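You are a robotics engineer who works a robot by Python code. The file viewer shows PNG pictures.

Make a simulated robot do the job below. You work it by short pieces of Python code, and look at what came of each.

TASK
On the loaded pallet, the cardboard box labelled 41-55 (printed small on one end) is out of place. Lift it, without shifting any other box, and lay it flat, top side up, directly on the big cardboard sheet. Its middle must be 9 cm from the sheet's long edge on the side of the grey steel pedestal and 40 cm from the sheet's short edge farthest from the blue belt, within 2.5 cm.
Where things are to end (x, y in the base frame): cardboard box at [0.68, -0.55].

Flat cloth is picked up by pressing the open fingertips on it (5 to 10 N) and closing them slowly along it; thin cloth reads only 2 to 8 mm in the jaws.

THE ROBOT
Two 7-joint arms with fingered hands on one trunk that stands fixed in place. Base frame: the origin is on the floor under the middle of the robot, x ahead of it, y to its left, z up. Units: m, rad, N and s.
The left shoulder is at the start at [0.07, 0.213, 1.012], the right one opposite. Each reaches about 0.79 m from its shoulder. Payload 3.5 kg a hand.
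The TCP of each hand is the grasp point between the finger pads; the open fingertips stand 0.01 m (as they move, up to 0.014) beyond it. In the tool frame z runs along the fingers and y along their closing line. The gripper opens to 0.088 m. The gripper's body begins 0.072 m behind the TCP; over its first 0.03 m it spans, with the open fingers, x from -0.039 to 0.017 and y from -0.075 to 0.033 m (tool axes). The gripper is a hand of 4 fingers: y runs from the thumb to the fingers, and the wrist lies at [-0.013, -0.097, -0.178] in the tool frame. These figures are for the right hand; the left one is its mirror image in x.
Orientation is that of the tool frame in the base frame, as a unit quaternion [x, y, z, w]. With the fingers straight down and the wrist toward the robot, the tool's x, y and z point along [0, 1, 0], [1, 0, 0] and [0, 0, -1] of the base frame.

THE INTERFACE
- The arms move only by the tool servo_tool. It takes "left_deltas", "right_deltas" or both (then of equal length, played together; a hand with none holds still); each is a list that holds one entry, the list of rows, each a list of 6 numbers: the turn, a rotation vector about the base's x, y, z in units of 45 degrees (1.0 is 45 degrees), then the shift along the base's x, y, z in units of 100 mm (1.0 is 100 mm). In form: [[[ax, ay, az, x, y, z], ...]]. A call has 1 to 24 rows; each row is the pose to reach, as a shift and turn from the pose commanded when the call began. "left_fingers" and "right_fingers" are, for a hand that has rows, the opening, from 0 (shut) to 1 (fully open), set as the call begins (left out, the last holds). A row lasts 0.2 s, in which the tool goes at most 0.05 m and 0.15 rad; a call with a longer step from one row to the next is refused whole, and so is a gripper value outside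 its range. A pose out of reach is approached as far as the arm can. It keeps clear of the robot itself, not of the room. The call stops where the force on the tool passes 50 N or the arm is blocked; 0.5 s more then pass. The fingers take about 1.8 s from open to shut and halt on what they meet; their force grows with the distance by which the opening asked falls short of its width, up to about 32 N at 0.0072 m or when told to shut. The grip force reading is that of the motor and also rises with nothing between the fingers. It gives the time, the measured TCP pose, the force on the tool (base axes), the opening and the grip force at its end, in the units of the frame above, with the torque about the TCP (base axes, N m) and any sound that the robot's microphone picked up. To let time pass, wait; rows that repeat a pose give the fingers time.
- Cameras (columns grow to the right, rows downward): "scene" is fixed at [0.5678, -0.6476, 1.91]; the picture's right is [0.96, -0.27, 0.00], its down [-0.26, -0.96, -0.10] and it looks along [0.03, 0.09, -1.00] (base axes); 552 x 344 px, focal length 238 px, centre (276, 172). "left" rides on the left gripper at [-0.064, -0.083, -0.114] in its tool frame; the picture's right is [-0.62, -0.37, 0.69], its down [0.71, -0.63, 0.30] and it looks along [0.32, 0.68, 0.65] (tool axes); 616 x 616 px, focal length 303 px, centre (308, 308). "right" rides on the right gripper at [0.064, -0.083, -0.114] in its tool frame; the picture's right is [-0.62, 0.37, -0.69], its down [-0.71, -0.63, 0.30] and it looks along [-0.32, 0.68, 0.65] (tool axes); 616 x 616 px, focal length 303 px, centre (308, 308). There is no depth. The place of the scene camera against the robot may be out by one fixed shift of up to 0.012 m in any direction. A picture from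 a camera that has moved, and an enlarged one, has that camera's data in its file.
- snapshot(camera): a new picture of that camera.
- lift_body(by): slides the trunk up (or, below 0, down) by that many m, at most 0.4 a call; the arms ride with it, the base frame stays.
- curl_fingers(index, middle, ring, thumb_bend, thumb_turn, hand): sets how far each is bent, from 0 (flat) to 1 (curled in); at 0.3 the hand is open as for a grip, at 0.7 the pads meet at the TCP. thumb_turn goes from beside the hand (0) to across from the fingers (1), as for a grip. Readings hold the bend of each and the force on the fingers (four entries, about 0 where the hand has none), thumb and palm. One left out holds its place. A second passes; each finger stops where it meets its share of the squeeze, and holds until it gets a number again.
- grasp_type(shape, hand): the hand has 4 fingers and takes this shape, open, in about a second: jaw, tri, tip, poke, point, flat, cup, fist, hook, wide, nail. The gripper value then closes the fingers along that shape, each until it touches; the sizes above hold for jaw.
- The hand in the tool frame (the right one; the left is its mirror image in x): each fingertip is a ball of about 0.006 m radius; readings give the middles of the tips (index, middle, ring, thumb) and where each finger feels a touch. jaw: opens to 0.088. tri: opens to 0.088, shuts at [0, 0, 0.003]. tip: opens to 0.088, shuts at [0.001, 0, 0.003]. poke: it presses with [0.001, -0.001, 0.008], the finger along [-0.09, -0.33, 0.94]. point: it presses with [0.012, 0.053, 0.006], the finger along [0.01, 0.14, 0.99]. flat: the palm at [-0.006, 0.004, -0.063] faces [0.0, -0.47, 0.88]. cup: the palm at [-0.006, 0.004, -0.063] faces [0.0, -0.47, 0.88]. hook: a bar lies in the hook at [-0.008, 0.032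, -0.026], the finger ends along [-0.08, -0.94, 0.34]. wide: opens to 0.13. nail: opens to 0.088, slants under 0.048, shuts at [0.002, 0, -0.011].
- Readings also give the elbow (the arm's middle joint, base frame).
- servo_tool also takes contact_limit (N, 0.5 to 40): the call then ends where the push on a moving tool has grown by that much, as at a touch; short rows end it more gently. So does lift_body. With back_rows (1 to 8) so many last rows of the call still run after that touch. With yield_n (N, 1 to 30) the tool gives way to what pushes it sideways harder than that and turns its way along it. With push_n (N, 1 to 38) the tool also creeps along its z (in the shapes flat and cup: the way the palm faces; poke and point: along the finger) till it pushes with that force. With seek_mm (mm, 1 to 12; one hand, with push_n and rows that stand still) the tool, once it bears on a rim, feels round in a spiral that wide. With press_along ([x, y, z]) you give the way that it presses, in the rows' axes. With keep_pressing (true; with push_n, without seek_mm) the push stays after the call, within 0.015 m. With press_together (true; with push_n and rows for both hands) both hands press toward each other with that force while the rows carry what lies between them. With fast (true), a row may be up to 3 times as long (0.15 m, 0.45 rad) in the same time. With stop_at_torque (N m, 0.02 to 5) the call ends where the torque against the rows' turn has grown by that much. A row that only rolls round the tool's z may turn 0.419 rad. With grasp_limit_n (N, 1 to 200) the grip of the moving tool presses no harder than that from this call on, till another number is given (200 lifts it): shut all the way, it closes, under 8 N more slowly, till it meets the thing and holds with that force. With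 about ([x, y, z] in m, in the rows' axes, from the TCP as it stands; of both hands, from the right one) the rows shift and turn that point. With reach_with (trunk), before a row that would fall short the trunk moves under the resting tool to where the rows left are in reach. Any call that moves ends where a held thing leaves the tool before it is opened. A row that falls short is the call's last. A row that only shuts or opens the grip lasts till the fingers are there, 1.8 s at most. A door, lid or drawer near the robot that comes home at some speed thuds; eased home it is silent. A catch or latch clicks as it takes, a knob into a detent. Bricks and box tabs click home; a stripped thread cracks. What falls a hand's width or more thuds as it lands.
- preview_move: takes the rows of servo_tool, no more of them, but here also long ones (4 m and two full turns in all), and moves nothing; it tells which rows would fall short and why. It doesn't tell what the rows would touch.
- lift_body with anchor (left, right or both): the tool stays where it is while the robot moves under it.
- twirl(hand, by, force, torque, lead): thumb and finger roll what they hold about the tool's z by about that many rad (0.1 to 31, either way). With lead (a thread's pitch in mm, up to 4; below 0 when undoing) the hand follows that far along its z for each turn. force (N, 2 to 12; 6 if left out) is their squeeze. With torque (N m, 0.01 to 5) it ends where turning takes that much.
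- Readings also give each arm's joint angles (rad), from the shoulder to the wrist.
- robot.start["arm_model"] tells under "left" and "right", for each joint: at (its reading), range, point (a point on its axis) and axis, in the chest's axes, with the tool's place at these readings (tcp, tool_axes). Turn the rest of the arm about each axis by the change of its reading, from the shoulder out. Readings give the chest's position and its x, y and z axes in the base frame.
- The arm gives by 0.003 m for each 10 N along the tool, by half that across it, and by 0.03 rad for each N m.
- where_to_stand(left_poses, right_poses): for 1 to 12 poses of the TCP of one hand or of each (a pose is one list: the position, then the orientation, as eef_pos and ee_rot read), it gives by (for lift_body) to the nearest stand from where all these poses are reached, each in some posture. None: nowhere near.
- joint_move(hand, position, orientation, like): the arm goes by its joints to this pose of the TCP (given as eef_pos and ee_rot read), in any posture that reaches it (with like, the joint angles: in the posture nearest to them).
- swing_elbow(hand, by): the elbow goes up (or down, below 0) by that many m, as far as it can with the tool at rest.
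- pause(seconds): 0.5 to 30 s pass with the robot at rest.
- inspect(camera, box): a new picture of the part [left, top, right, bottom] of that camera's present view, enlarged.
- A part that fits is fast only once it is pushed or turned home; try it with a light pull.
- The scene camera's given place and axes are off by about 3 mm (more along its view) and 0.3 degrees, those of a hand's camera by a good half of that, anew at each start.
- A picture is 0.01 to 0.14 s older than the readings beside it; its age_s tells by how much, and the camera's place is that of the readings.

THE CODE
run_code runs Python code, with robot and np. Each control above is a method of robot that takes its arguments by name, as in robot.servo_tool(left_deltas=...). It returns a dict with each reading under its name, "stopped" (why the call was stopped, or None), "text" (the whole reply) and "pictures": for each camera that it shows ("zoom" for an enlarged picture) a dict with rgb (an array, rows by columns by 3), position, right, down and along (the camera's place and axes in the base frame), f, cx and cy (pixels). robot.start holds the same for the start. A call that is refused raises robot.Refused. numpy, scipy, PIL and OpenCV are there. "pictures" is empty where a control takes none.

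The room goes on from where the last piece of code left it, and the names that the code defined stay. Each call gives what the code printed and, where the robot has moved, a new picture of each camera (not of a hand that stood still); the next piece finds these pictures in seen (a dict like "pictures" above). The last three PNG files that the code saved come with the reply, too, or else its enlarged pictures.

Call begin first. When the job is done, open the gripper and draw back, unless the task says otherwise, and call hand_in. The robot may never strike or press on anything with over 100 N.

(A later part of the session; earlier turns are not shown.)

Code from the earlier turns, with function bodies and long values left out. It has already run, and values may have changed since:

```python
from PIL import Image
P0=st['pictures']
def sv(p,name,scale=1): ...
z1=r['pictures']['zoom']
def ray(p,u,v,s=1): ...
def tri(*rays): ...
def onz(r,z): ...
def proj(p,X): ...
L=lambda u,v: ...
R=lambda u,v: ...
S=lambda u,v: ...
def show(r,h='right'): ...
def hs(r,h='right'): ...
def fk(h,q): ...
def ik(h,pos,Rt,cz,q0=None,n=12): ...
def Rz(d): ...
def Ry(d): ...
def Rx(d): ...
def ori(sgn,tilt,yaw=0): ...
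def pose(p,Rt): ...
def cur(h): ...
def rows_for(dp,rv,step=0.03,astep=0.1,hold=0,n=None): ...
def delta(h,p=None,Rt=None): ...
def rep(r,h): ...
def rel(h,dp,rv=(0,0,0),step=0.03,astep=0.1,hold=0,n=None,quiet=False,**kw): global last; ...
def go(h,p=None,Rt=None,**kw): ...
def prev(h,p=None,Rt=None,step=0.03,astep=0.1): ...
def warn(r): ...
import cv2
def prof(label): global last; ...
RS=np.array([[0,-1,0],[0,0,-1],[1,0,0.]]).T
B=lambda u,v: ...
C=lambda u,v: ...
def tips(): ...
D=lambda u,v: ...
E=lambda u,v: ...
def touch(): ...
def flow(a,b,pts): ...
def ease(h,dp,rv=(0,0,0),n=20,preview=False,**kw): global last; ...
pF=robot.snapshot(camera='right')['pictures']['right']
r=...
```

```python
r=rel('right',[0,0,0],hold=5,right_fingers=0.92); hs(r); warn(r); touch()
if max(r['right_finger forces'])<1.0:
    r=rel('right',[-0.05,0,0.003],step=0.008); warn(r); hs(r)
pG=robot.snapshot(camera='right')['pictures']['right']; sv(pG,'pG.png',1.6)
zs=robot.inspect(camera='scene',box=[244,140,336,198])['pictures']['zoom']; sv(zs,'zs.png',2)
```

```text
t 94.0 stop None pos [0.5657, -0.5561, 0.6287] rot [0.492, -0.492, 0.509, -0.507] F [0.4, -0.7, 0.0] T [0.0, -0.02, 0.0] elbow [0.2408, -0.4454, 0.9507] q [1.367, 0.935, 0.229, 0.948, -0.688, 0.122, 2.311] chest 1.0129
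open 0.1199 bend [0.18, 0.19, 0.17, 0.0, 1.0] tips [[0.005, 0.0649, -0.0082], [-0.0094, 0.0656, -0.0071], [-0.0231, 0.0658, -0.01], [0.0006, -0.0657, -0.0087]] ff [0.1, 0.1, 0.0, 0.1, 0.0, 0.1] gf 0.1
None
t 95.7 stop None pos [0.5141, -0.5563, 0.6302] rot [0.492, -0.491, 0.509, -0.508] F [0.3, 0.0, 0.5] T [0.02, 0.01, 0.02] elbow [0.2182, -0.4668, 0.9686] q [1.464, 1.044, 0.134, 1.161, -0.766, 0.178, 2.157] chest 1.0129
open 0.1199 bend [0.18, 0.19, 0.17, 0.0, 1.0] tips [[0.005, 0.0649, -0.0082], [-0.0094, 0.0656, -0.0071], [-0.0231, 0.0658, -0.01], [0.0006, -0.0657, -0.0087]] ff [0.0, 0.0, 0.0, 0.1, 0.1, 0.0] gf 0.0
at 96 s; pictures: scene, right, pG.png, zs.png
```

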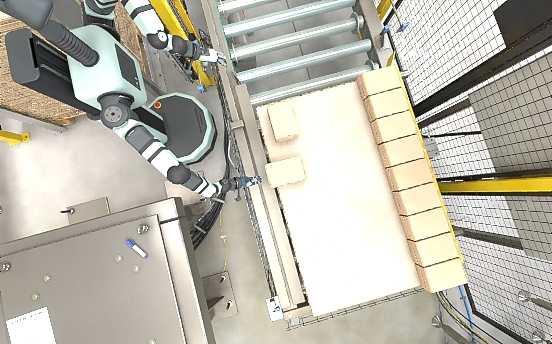

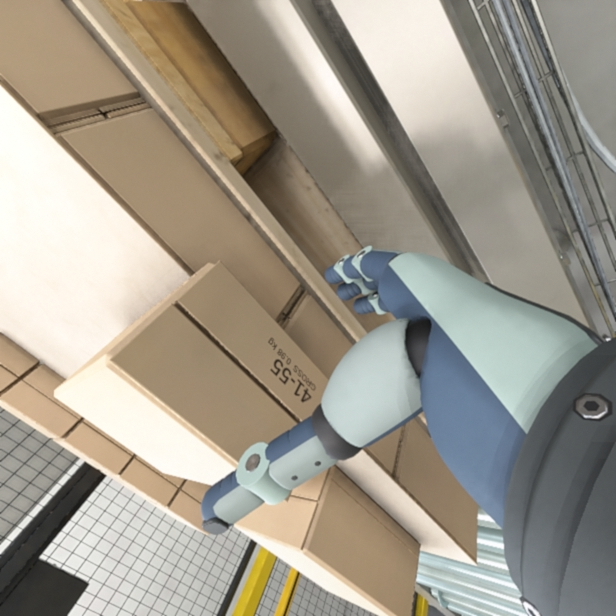

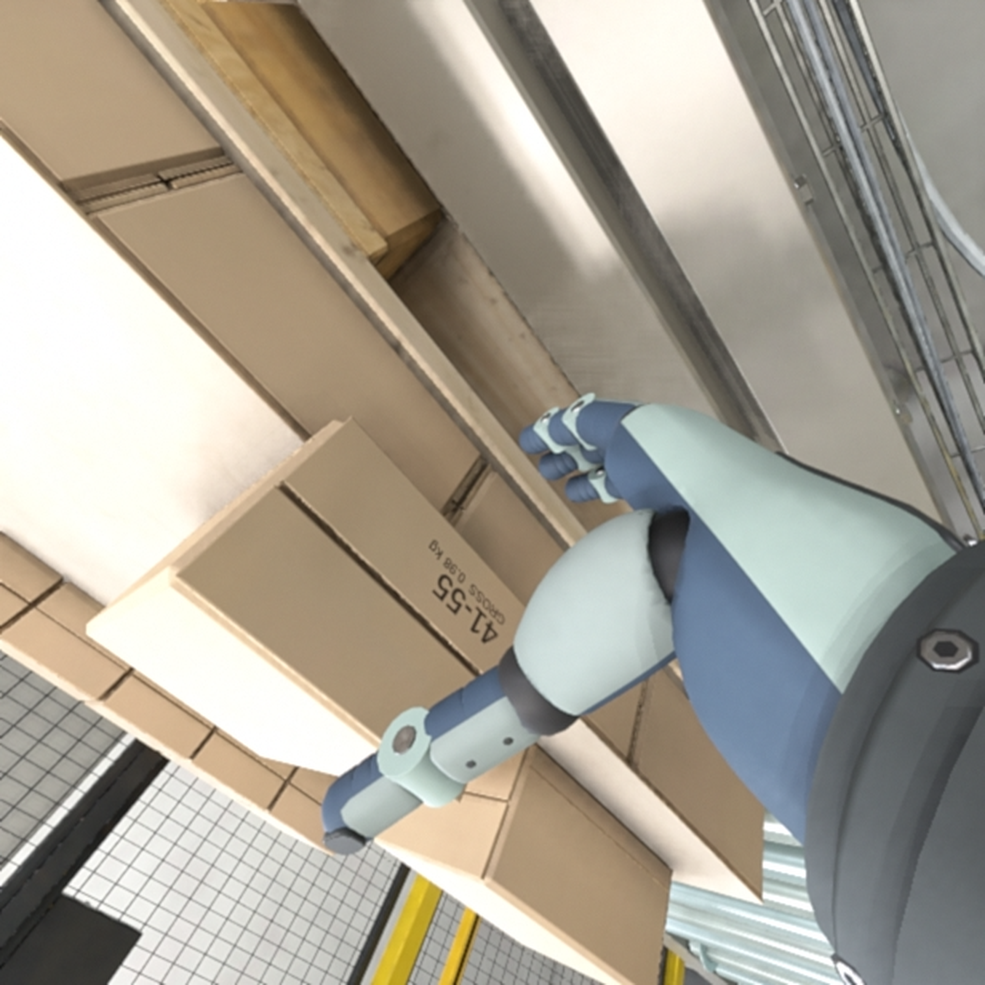

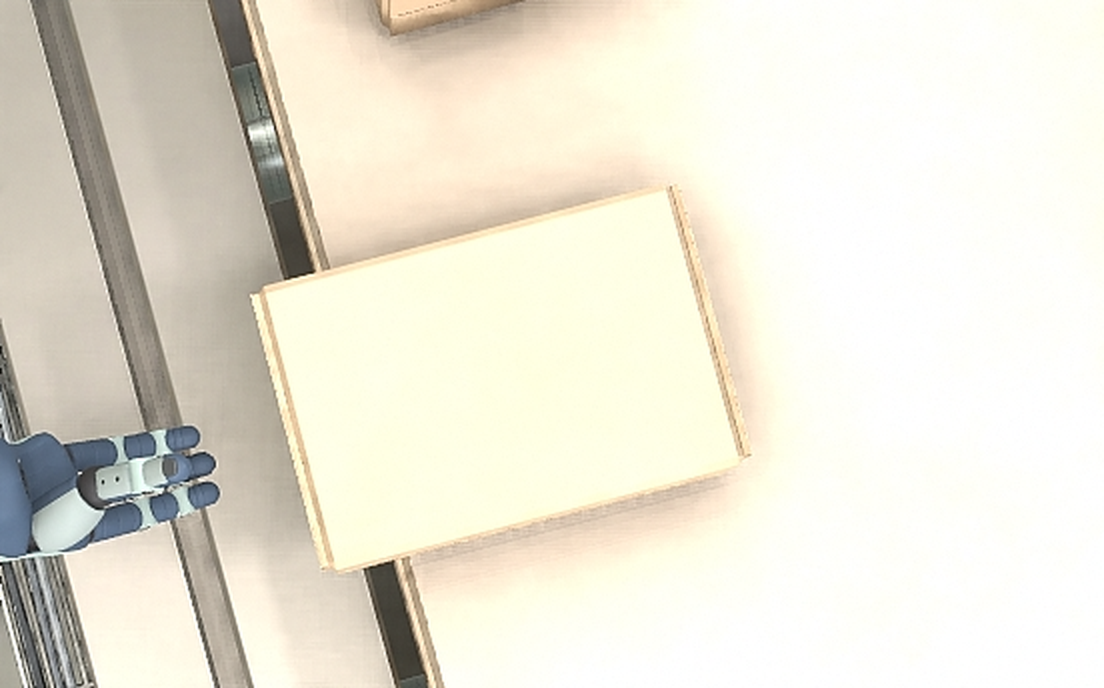

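```python
Z=lambda u,v:ray(zs,u,v,2); G=lambda u,v:ray(pG,u,v,1.6)
cs=np.array([onz(Z(u,v),0.674) for u,v in ((251,294),(677,184),(749,455),(322,571))]); print(cs, cs.mean(0))
print('yaw',np.degrees(np.arctan2(*((cs[1]+cs[2]-cs[0]-cs[3])[[1,0]]))))
print('sheet edge',[onz(Z(u,v),0.592) for u,v in ((255,2),(328,265),(409,560),(443,686))], 'short edge',onz(S(153,240),0.592), onz(S(1045,2),0.592))
print('scene tips',[onz(Z(u,v),z) for (u,v),z in (((206,494),0.565),((203,463),0.565),((187,437),0.564))], tips().round(4))
print('hand cam: near-right bottom',onz(G(351,418),0.591),'sheet',onz(G(0,135),0.591),onz(G(303,441),0.591),onz(G(762,902),0.591))
```

```text
[[ 0.552  -0.4802  0.674 ]
 [ 0.747  -0.4828  0.674 ]
 [ 0.7445 -0.607   0.674 ]
 [ 0.5501 -0.6064  0.674 ]] [ 0.6484 -0.5441  0.674 ]
yaw -0.47083299273750495
sheet edge [array([ 0.5893, -0.3343,  0.592 ]), array([ 0.5896, -0.4654,  0.592 ]), array([ 0.5895, -0.6094,  0.592 ]), array([ 0.5892, -0.67  ,  0.592 ])] short edge [ 0.5903 -0.1417  0.592 ] [ 1.0394 -0.1413  0.592 ]
scene tips [array([ 0.5048, -0.5526,  0.565 ]), array([ 0.5073, -0.5379,  0.565 ]), array([ 0.5031, -0.5238,  0.564 ])] [[ 0.5081 -0.5614  0.5651]
 [ 0.5092 -0.547   0.5644]
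 [ 0.5063 -0.5333  0.5641]
 [ 0.5032 -0.5568  0.6956]]
hand cam: near-right bottom [ 0.5517 -0.6141  0.591 ] sheet [ 0.5862 -0.7566  0.591 ] [ 0.587  -0.6192  0.591 ] [ 0.587  -0.1744  0.591 ]
at 96 s; pictures: none, as the robot has not moved
```

```python
r=go('right',[0.52,-0.557,0.638],RS,n=3,hold=5,right_fingers=0.25); warn(r); hs(r); print(tips().round(4))
r=go('right',[0.546,-0.557,0.638],RS,step=0.004,contact_limit=2); warn(r); hs(r); touch(); print(tips().round(4))
```

```text
t 97.8 stop None pos [0.5205, -0.5562, 0.6389] rot [-0.499, 0.5, -0.5, 0.5] F [-0.2, 1.1, 0.0] T [0.01, 0.0, 0.0] elbow [0.2208, -0.4685, 0.9795] q [1.55, 1.044, 0.099, 1.196, -0.705, 0.145, 2.159] chest 1.0129
open 0.034 bend [0.57, 0.56, 0.55, 0.53, 1.0] tips [[0.0048, 0.0198, 0.0032], [-0.0092, 0.022, 0.0023], [-0.0229, 0.0231, 0.0009], [-0.0001, -0.0246, 0.0016]] ff [0.0, 0.1, 0.0, 0.1, 0.0, 0.0] gf 0.1
[[ 0.5237 -0.561   0.6191]
 [ 0.5228 -0.547   0.6169]
 [ 0.5214 -0.5333  0.6158]
 [ 0.5221 -0.5561  0.6635]]
t 99.9 stop stopped in row 7 (right hand): the force on the tool changed by as much as was asked; the commanded pose now lies on the row's line, as far along as the tool got pos [0.5433, -0.5584, 0.6384] rot [-0.5, 0.5, -0.5, 0.5] F [-0.9, -0.1, 0.4] T [0.0, 0.01, 0.0] elbow [0.2297, -0.4604, 0.9737] q [1.499, 1.002, 0.155, 1.1, -0.67, 0.113, 2.225] chest 1.0129
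!! ["stopped in row 7 (right hand): the force on the tool changed by as much as was asked; the commanded pose now lies on the row's line, as far along as the tool got"]
open 0.0323 bend [0.56, 0.55, 0.55, 0.55, 1.0] tips [[0.0054, 0.0219, 0.003], [-0.0092, 0.022, 0.0023], [-0.0229, 0.0231, 0.0009], [-0.0002, -0.0229, 0.0026]] ff [0.3, 0.0, 0.0, 0.1, 0.0, 0.0] gf 0.1
[[0.0079, 0.0225, 0.0105], None, None, None]
[[ 0.5463 -0.5638  0.6165]
 [ 0.5456 -0.5492  0.6164]
 [ 0.5442 -0.5355  0.6153]
 [ 0.5459 -0.5582  0.6613]]
at 100 s; pictures: scene, right
```

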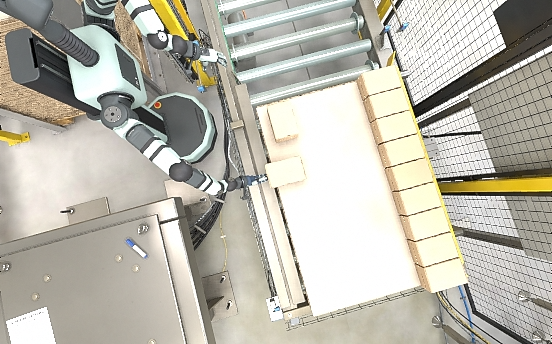

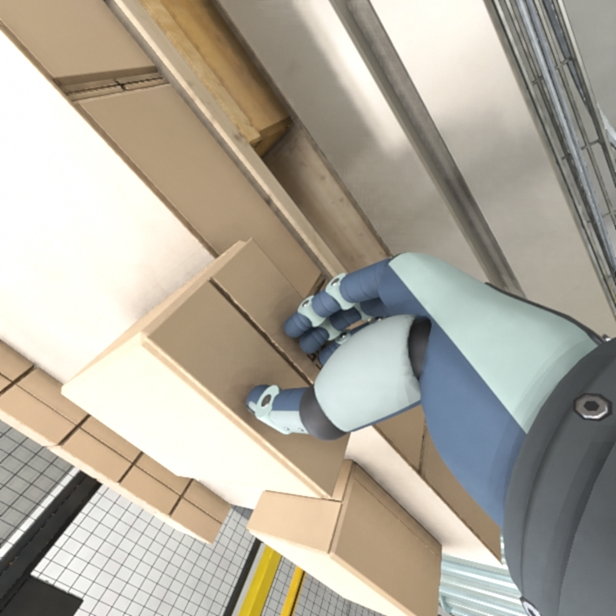

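```python
r=rel('right',[-0.002,0.007,0],n=2,hold=1); warn(r)
r=go('right',[0.580,-0.5515,0.638],RS,step=0.003,contact_limit=14); warn(r); hs(r); touch(); print(tips().round(4))
zs=robot.inspect(camera='scene',box=[244,140,336,198])['pictures']['zoom']; sv(zs,'zs.png',2)
```

```text
t 100.6 stop None pos [0.5416, -0.5491, 0.6388] rot [0.499, -0.5, 0.5, -0.5] F [-0.4, -0.7, -0.5] T [-0.05, -0.04, 0.02] elbow [0.2309, -0.4577, 0.9792] q [1.531, 1.005, 0.14, 1.155, -0.663, 0.141, 2.197] chest 1.0129
t 103.6 stop None pos [0.5786, -0.5531, 0.6357] rot [0.503, -0.499, 0.498, -0.5] F [-2.9, 1.3, -0.2] T [-0.03, -0.04, -0.03] elbow [0.2503, -0.4451, 0.9562] q [1.415, 0.923, 0.237, 0.944, -0.614, 0.063, 2.316] chest 1.0122
open 0.034 bend [0.55, 0.56, 0.55, 0.54, 1.0] tips [[0.0048, 0.0226, 0.0033], [-0.0092, 0.022, 0.0023], [-0.0229, 0.0231, 0.0009], [-0.0002, -0.0229, 0.0026]] ff [0.3, 0.1, 0.0, 0.0, 2.1, 0.1] gf 0.0
[[0.0078, 0.0238, 0.01], None, None, [0.0041, -0.0266, 0.0102]]
[[ 0.5818 -0.5579  0.6131]
 [ 0.5808 -0.5439  0.6137]
 [ 0.5793 -0.5302  0.6126]
 [ 0.5813 -0.5528  0.6586]]
at 104 s; pictures: scene, right, zs.png
```

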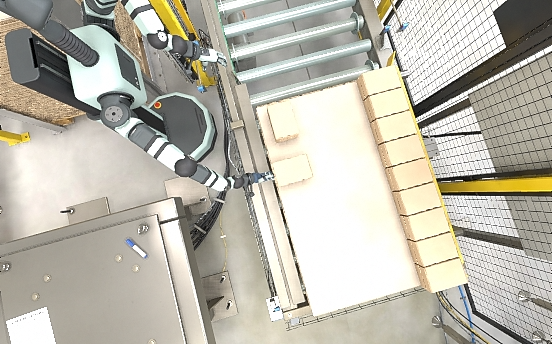

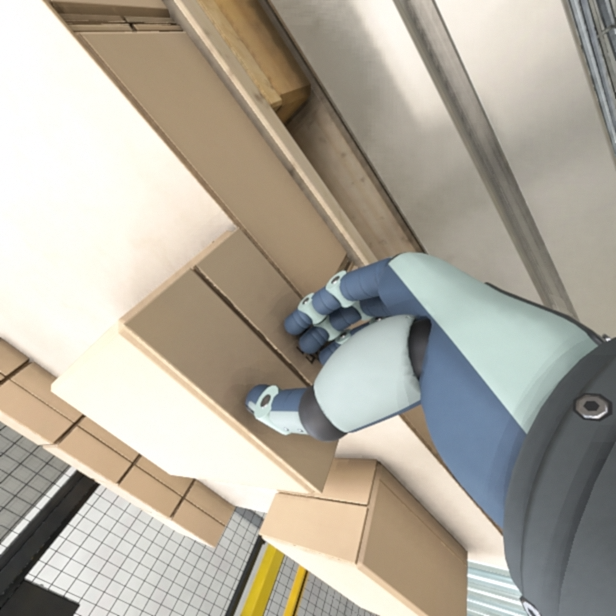

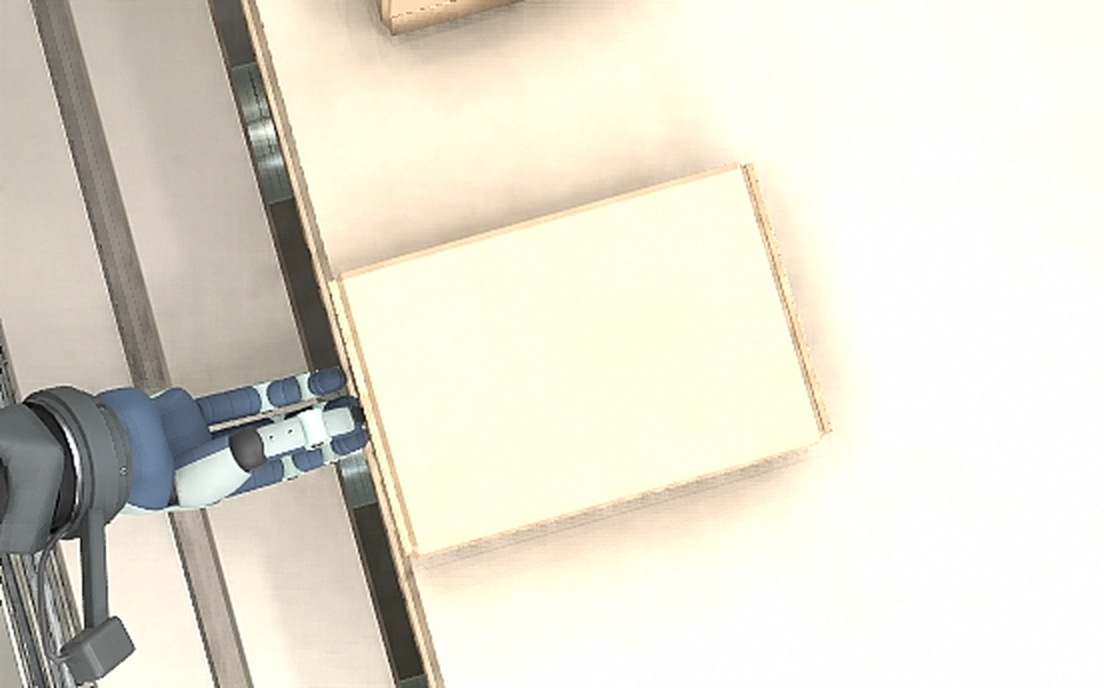

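```python
r=rel('right',[-0.06,0,0.01],step=0.01); warn(r)
r=go('right',[0.49,-0.50,0.80],RS,step=0.015,right_fingers=1.0); warn(r); hs(r)
zs=robot.inspect(camera='scene',box=[244,140,336,198])['pictures']['zoom']; sv(zs,'zs.png',2)
z1b=robot.inspect(camera='scene',box=[250,88,330,146])['pictures']['zoom']; sv(z1b,'z1b.png',2)
pH=robot.snapshot(camera='right')['pictures']['right']; sv(pH,'pH.png',1.6)
Z=lambda u,v:ray(zs,u,v,2)
cs=np.array([onz(Z(u,v),0.674) for u,v in ((331,281),(752,163),(831,433),(406,556))]); print(cs, cs.mean(0))
print('from long edge',cs.mean(0)[0]-0.5895,'from short edge',-0.1415-cs.mean(0)[1])
print('shift of lower box corners (px in 6x zoom)',flow(z1['rgb'],z1b['rgb'],[(194,324),(322,294),(193,305),(328,270)]))
print('far row etc (px)',flow(P0['scene']['rgb'],robot.snapshot(camera='scene')['pictures']['scene']['rgb'],[(365,95),(378,142),(392,190),(405,215),(420,265),(313,316)]))
```

```text
t 105.4 stop None pos [0.5189, -0.5526, 0.6462] rot [0.501, -0.499, 0.499, -0.501] F [-0.2, -0.6, 0.4] T [-0.03, -0.01, -0.05] elbow [0.2138, -0.4713, 0.9914] q [1.616, 1.072, 0.087, 1.255, -0.677, 0.133, 2.112] chest 1.0122
t 108.3 stop None pos [0.4903, -0.5018, 0.8024] rot [-0.499, 0.502, -0.5, 0.498] F [0.4, -0.4, 0.2] T [-0.02, -0.02, 0.03] elbow [0.1722, -0.4501, 1.1479] q [2.639, 0.878, -0.672, 1.925, -0.569, 0.211, 2.072] chest 1.0085
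open 0.13 bend [0.13, 0.15, 0.12, 0.0, 1.0] tips [[0.0054, 0.0703, -0.0121], [-0.0087, 0.0707, -0.0112], [-0.0227, 0.0706, -0.0143], [-0.0005, -0.0709, -0.0127]] ff [0.0, 0.0, 0.0, 0.0, 0.1, 0.0] gf 0.1
[[ 0.5876 -0.4839  0.674 ]
 [ 0.7817 -0.4825  0.674 ]
 [ 0.7819 -0.6072  0.674 ]
 [ 0.5873 -0.6098  0.674 ]] [ 0.684625 -0.54585   0.674   ]
from long edge 0.09512500000000002 from short edge 0.40435
shift of lower box corners (px in 6x zoom) [[1.2899999618530273, -0.6899999976158142], [5.25, -2.930000066757202], [-2.9800000190734863, -15.539999961853027], [-0.6700000166893005, -29.450000762939453]]
far row etc (px) [[-0.2199999988079071, 0.20000000298023224], [-0.27000001072883606, 0.18000000715255737], [-0.3100000023841858, 0.1899999976158142], [-0.09000000357627869, 0.1599999964237213], [-0.1599999964237213, -0.0], [0.0, 0.03999999910593033]]
at 108 s; pictures: scene, right, zs.png, z1b.png, pH.png
```

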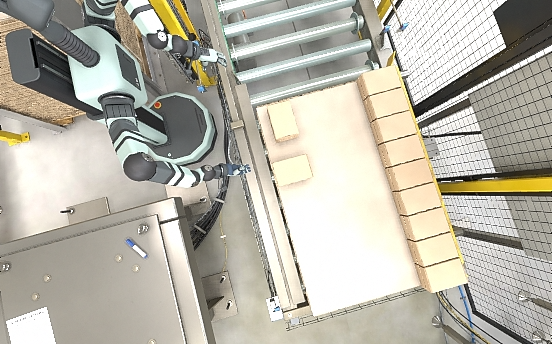

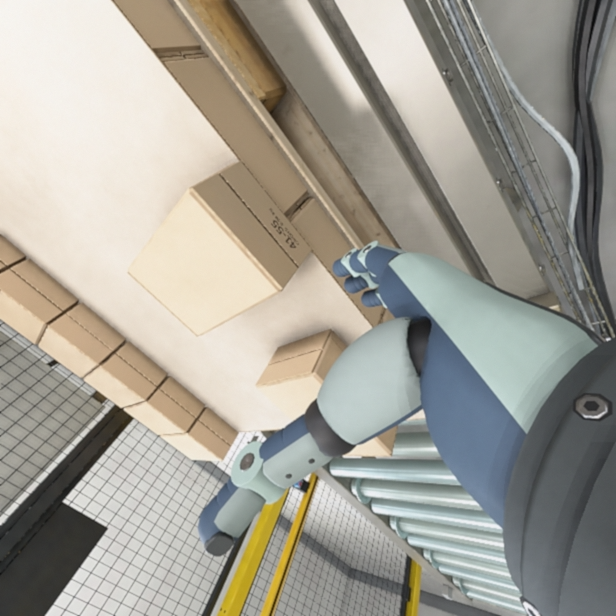

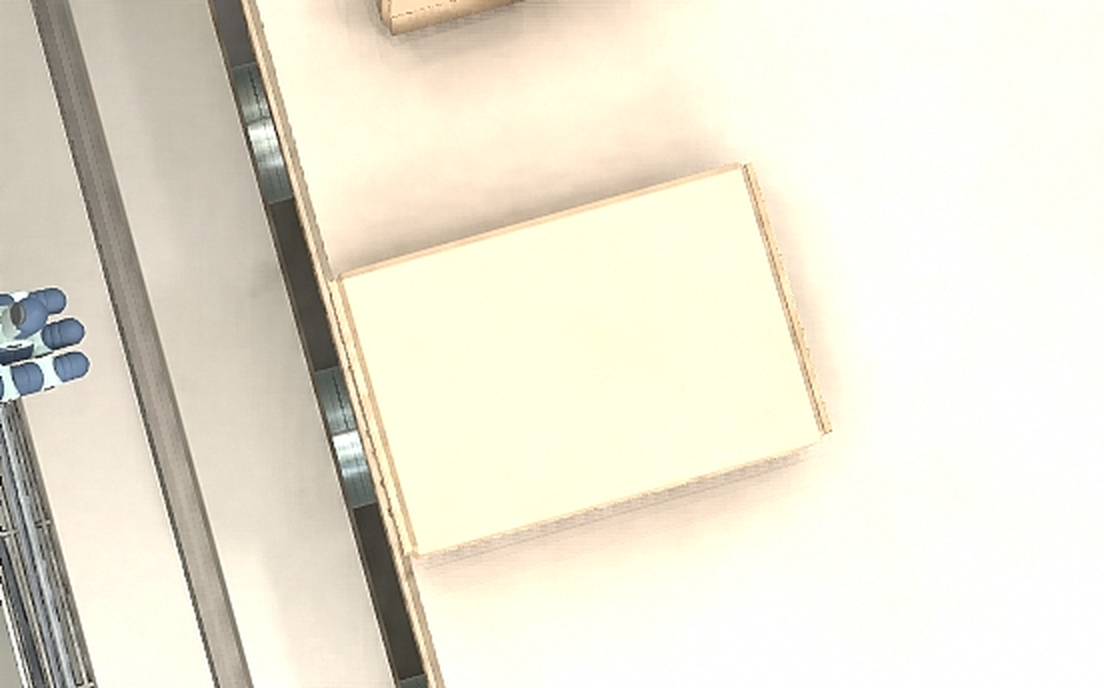

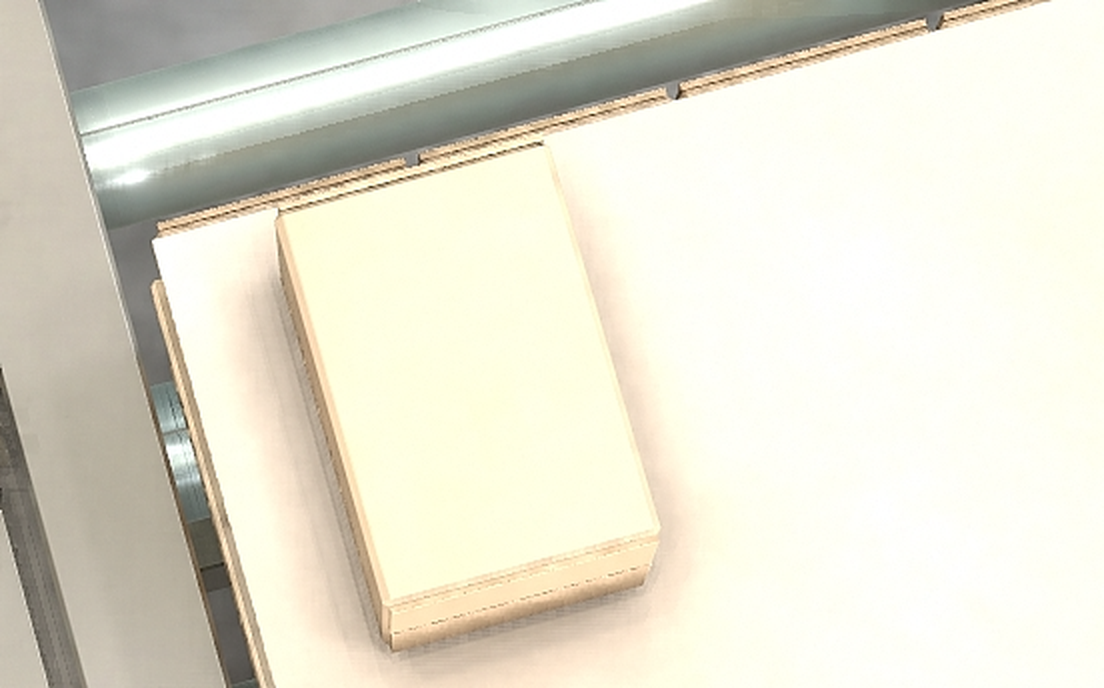

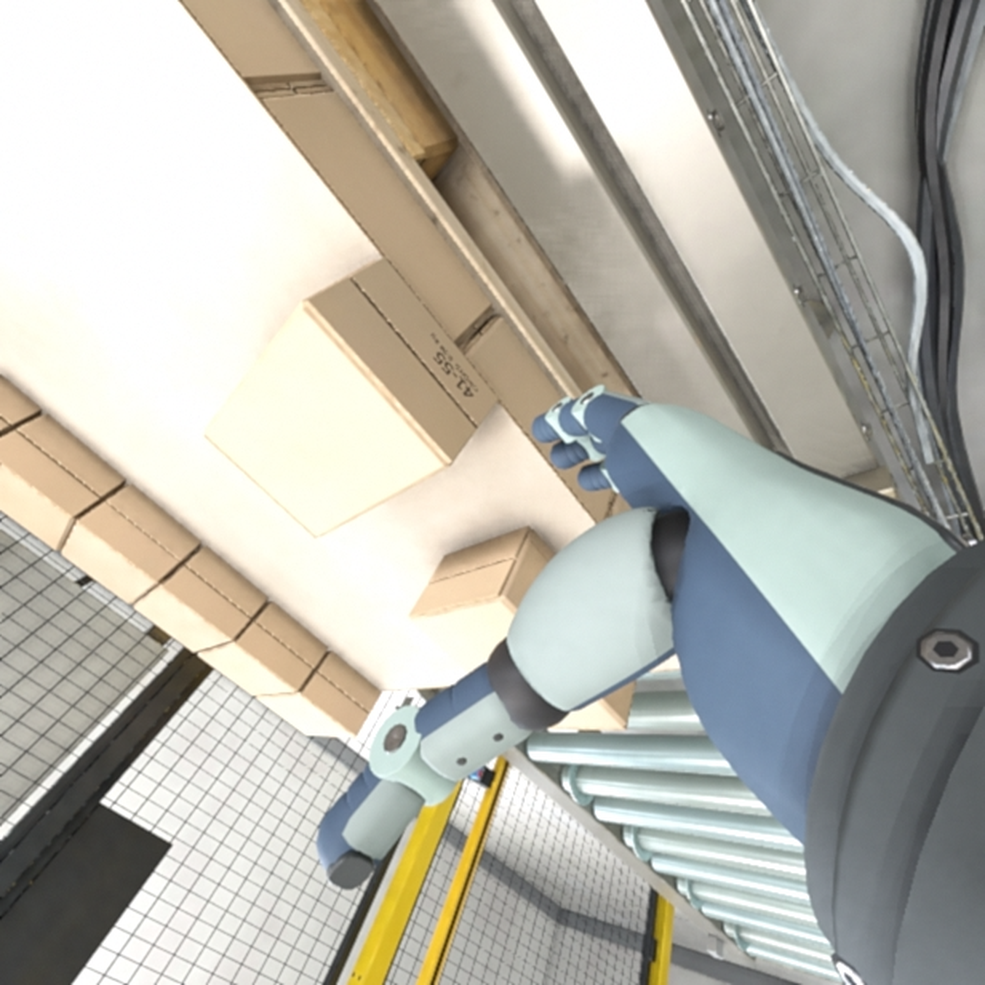

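```python
z4b=robot.inspect(camera='left',box=[356,0,616,260])['pictures']['zoom']
im=Image.fromarray(z4b['rgb'].astype('uint8')).resize((985,985),Image.LANCZOS); a=np.array(im)
for (u,v),z in (((460,838),0.594),((958,332),0.594),((378,710),0.676),((150,599),0.676),((535,965),0.594)):
    X=onz(L(u,v),z); q=proj(z4b,X)*1.6; cv2.circle(a,(int(q[0]),int(q[1])),7,(255,0,0),1); print(X,q.round())
Image.fromarray(a).save('chk.png')
```

```text
[ 0.647  -0.1836  0.594 ] [455. 838.]
[ 0.6478 -0.3749  0.594 ] [948. 334.]
[ 0.6458 -0.1841  0.676 ] [373. 711.]
[ 0.7697 -0.1824  0.676 ] [146. 600.]
[ 0.5904 -0.1617  0.594 ] [529. 964.]
at 108 s; pictures: chk.png
```

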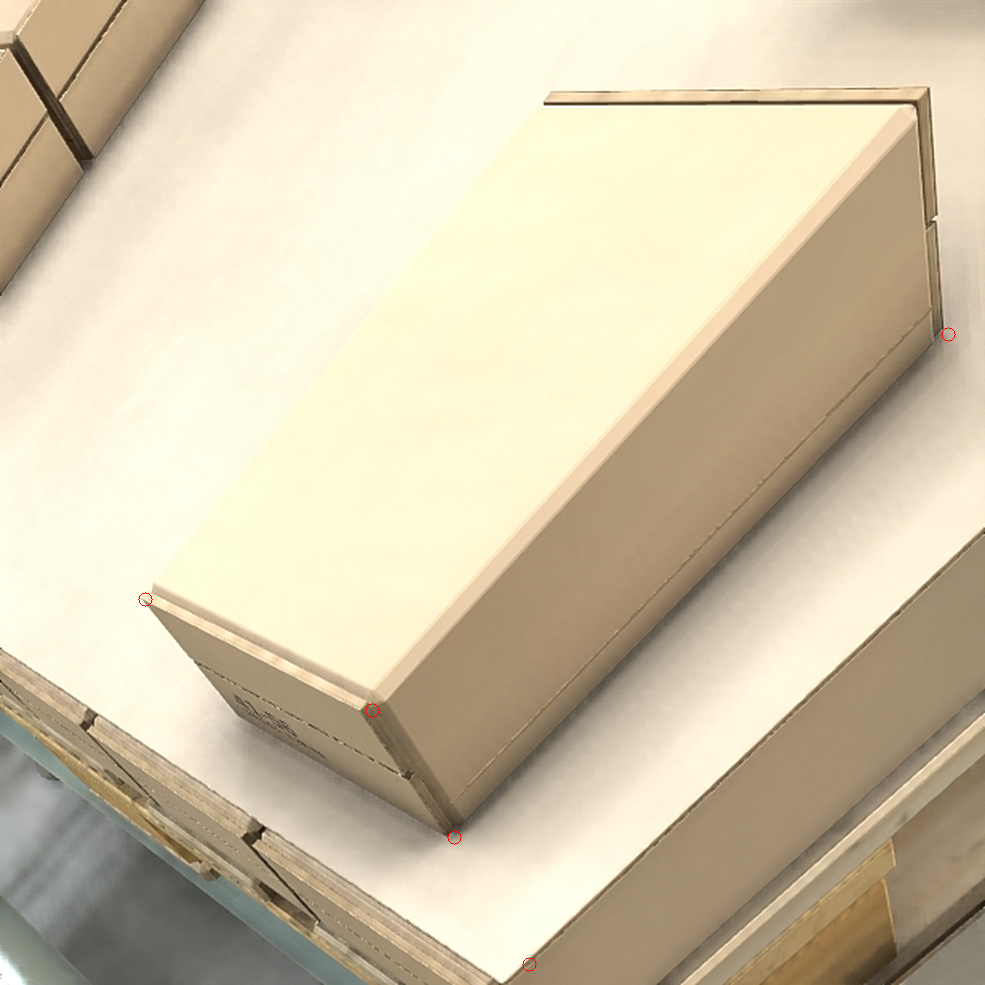

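Request:
hand_in()

```text
Handed in.
```

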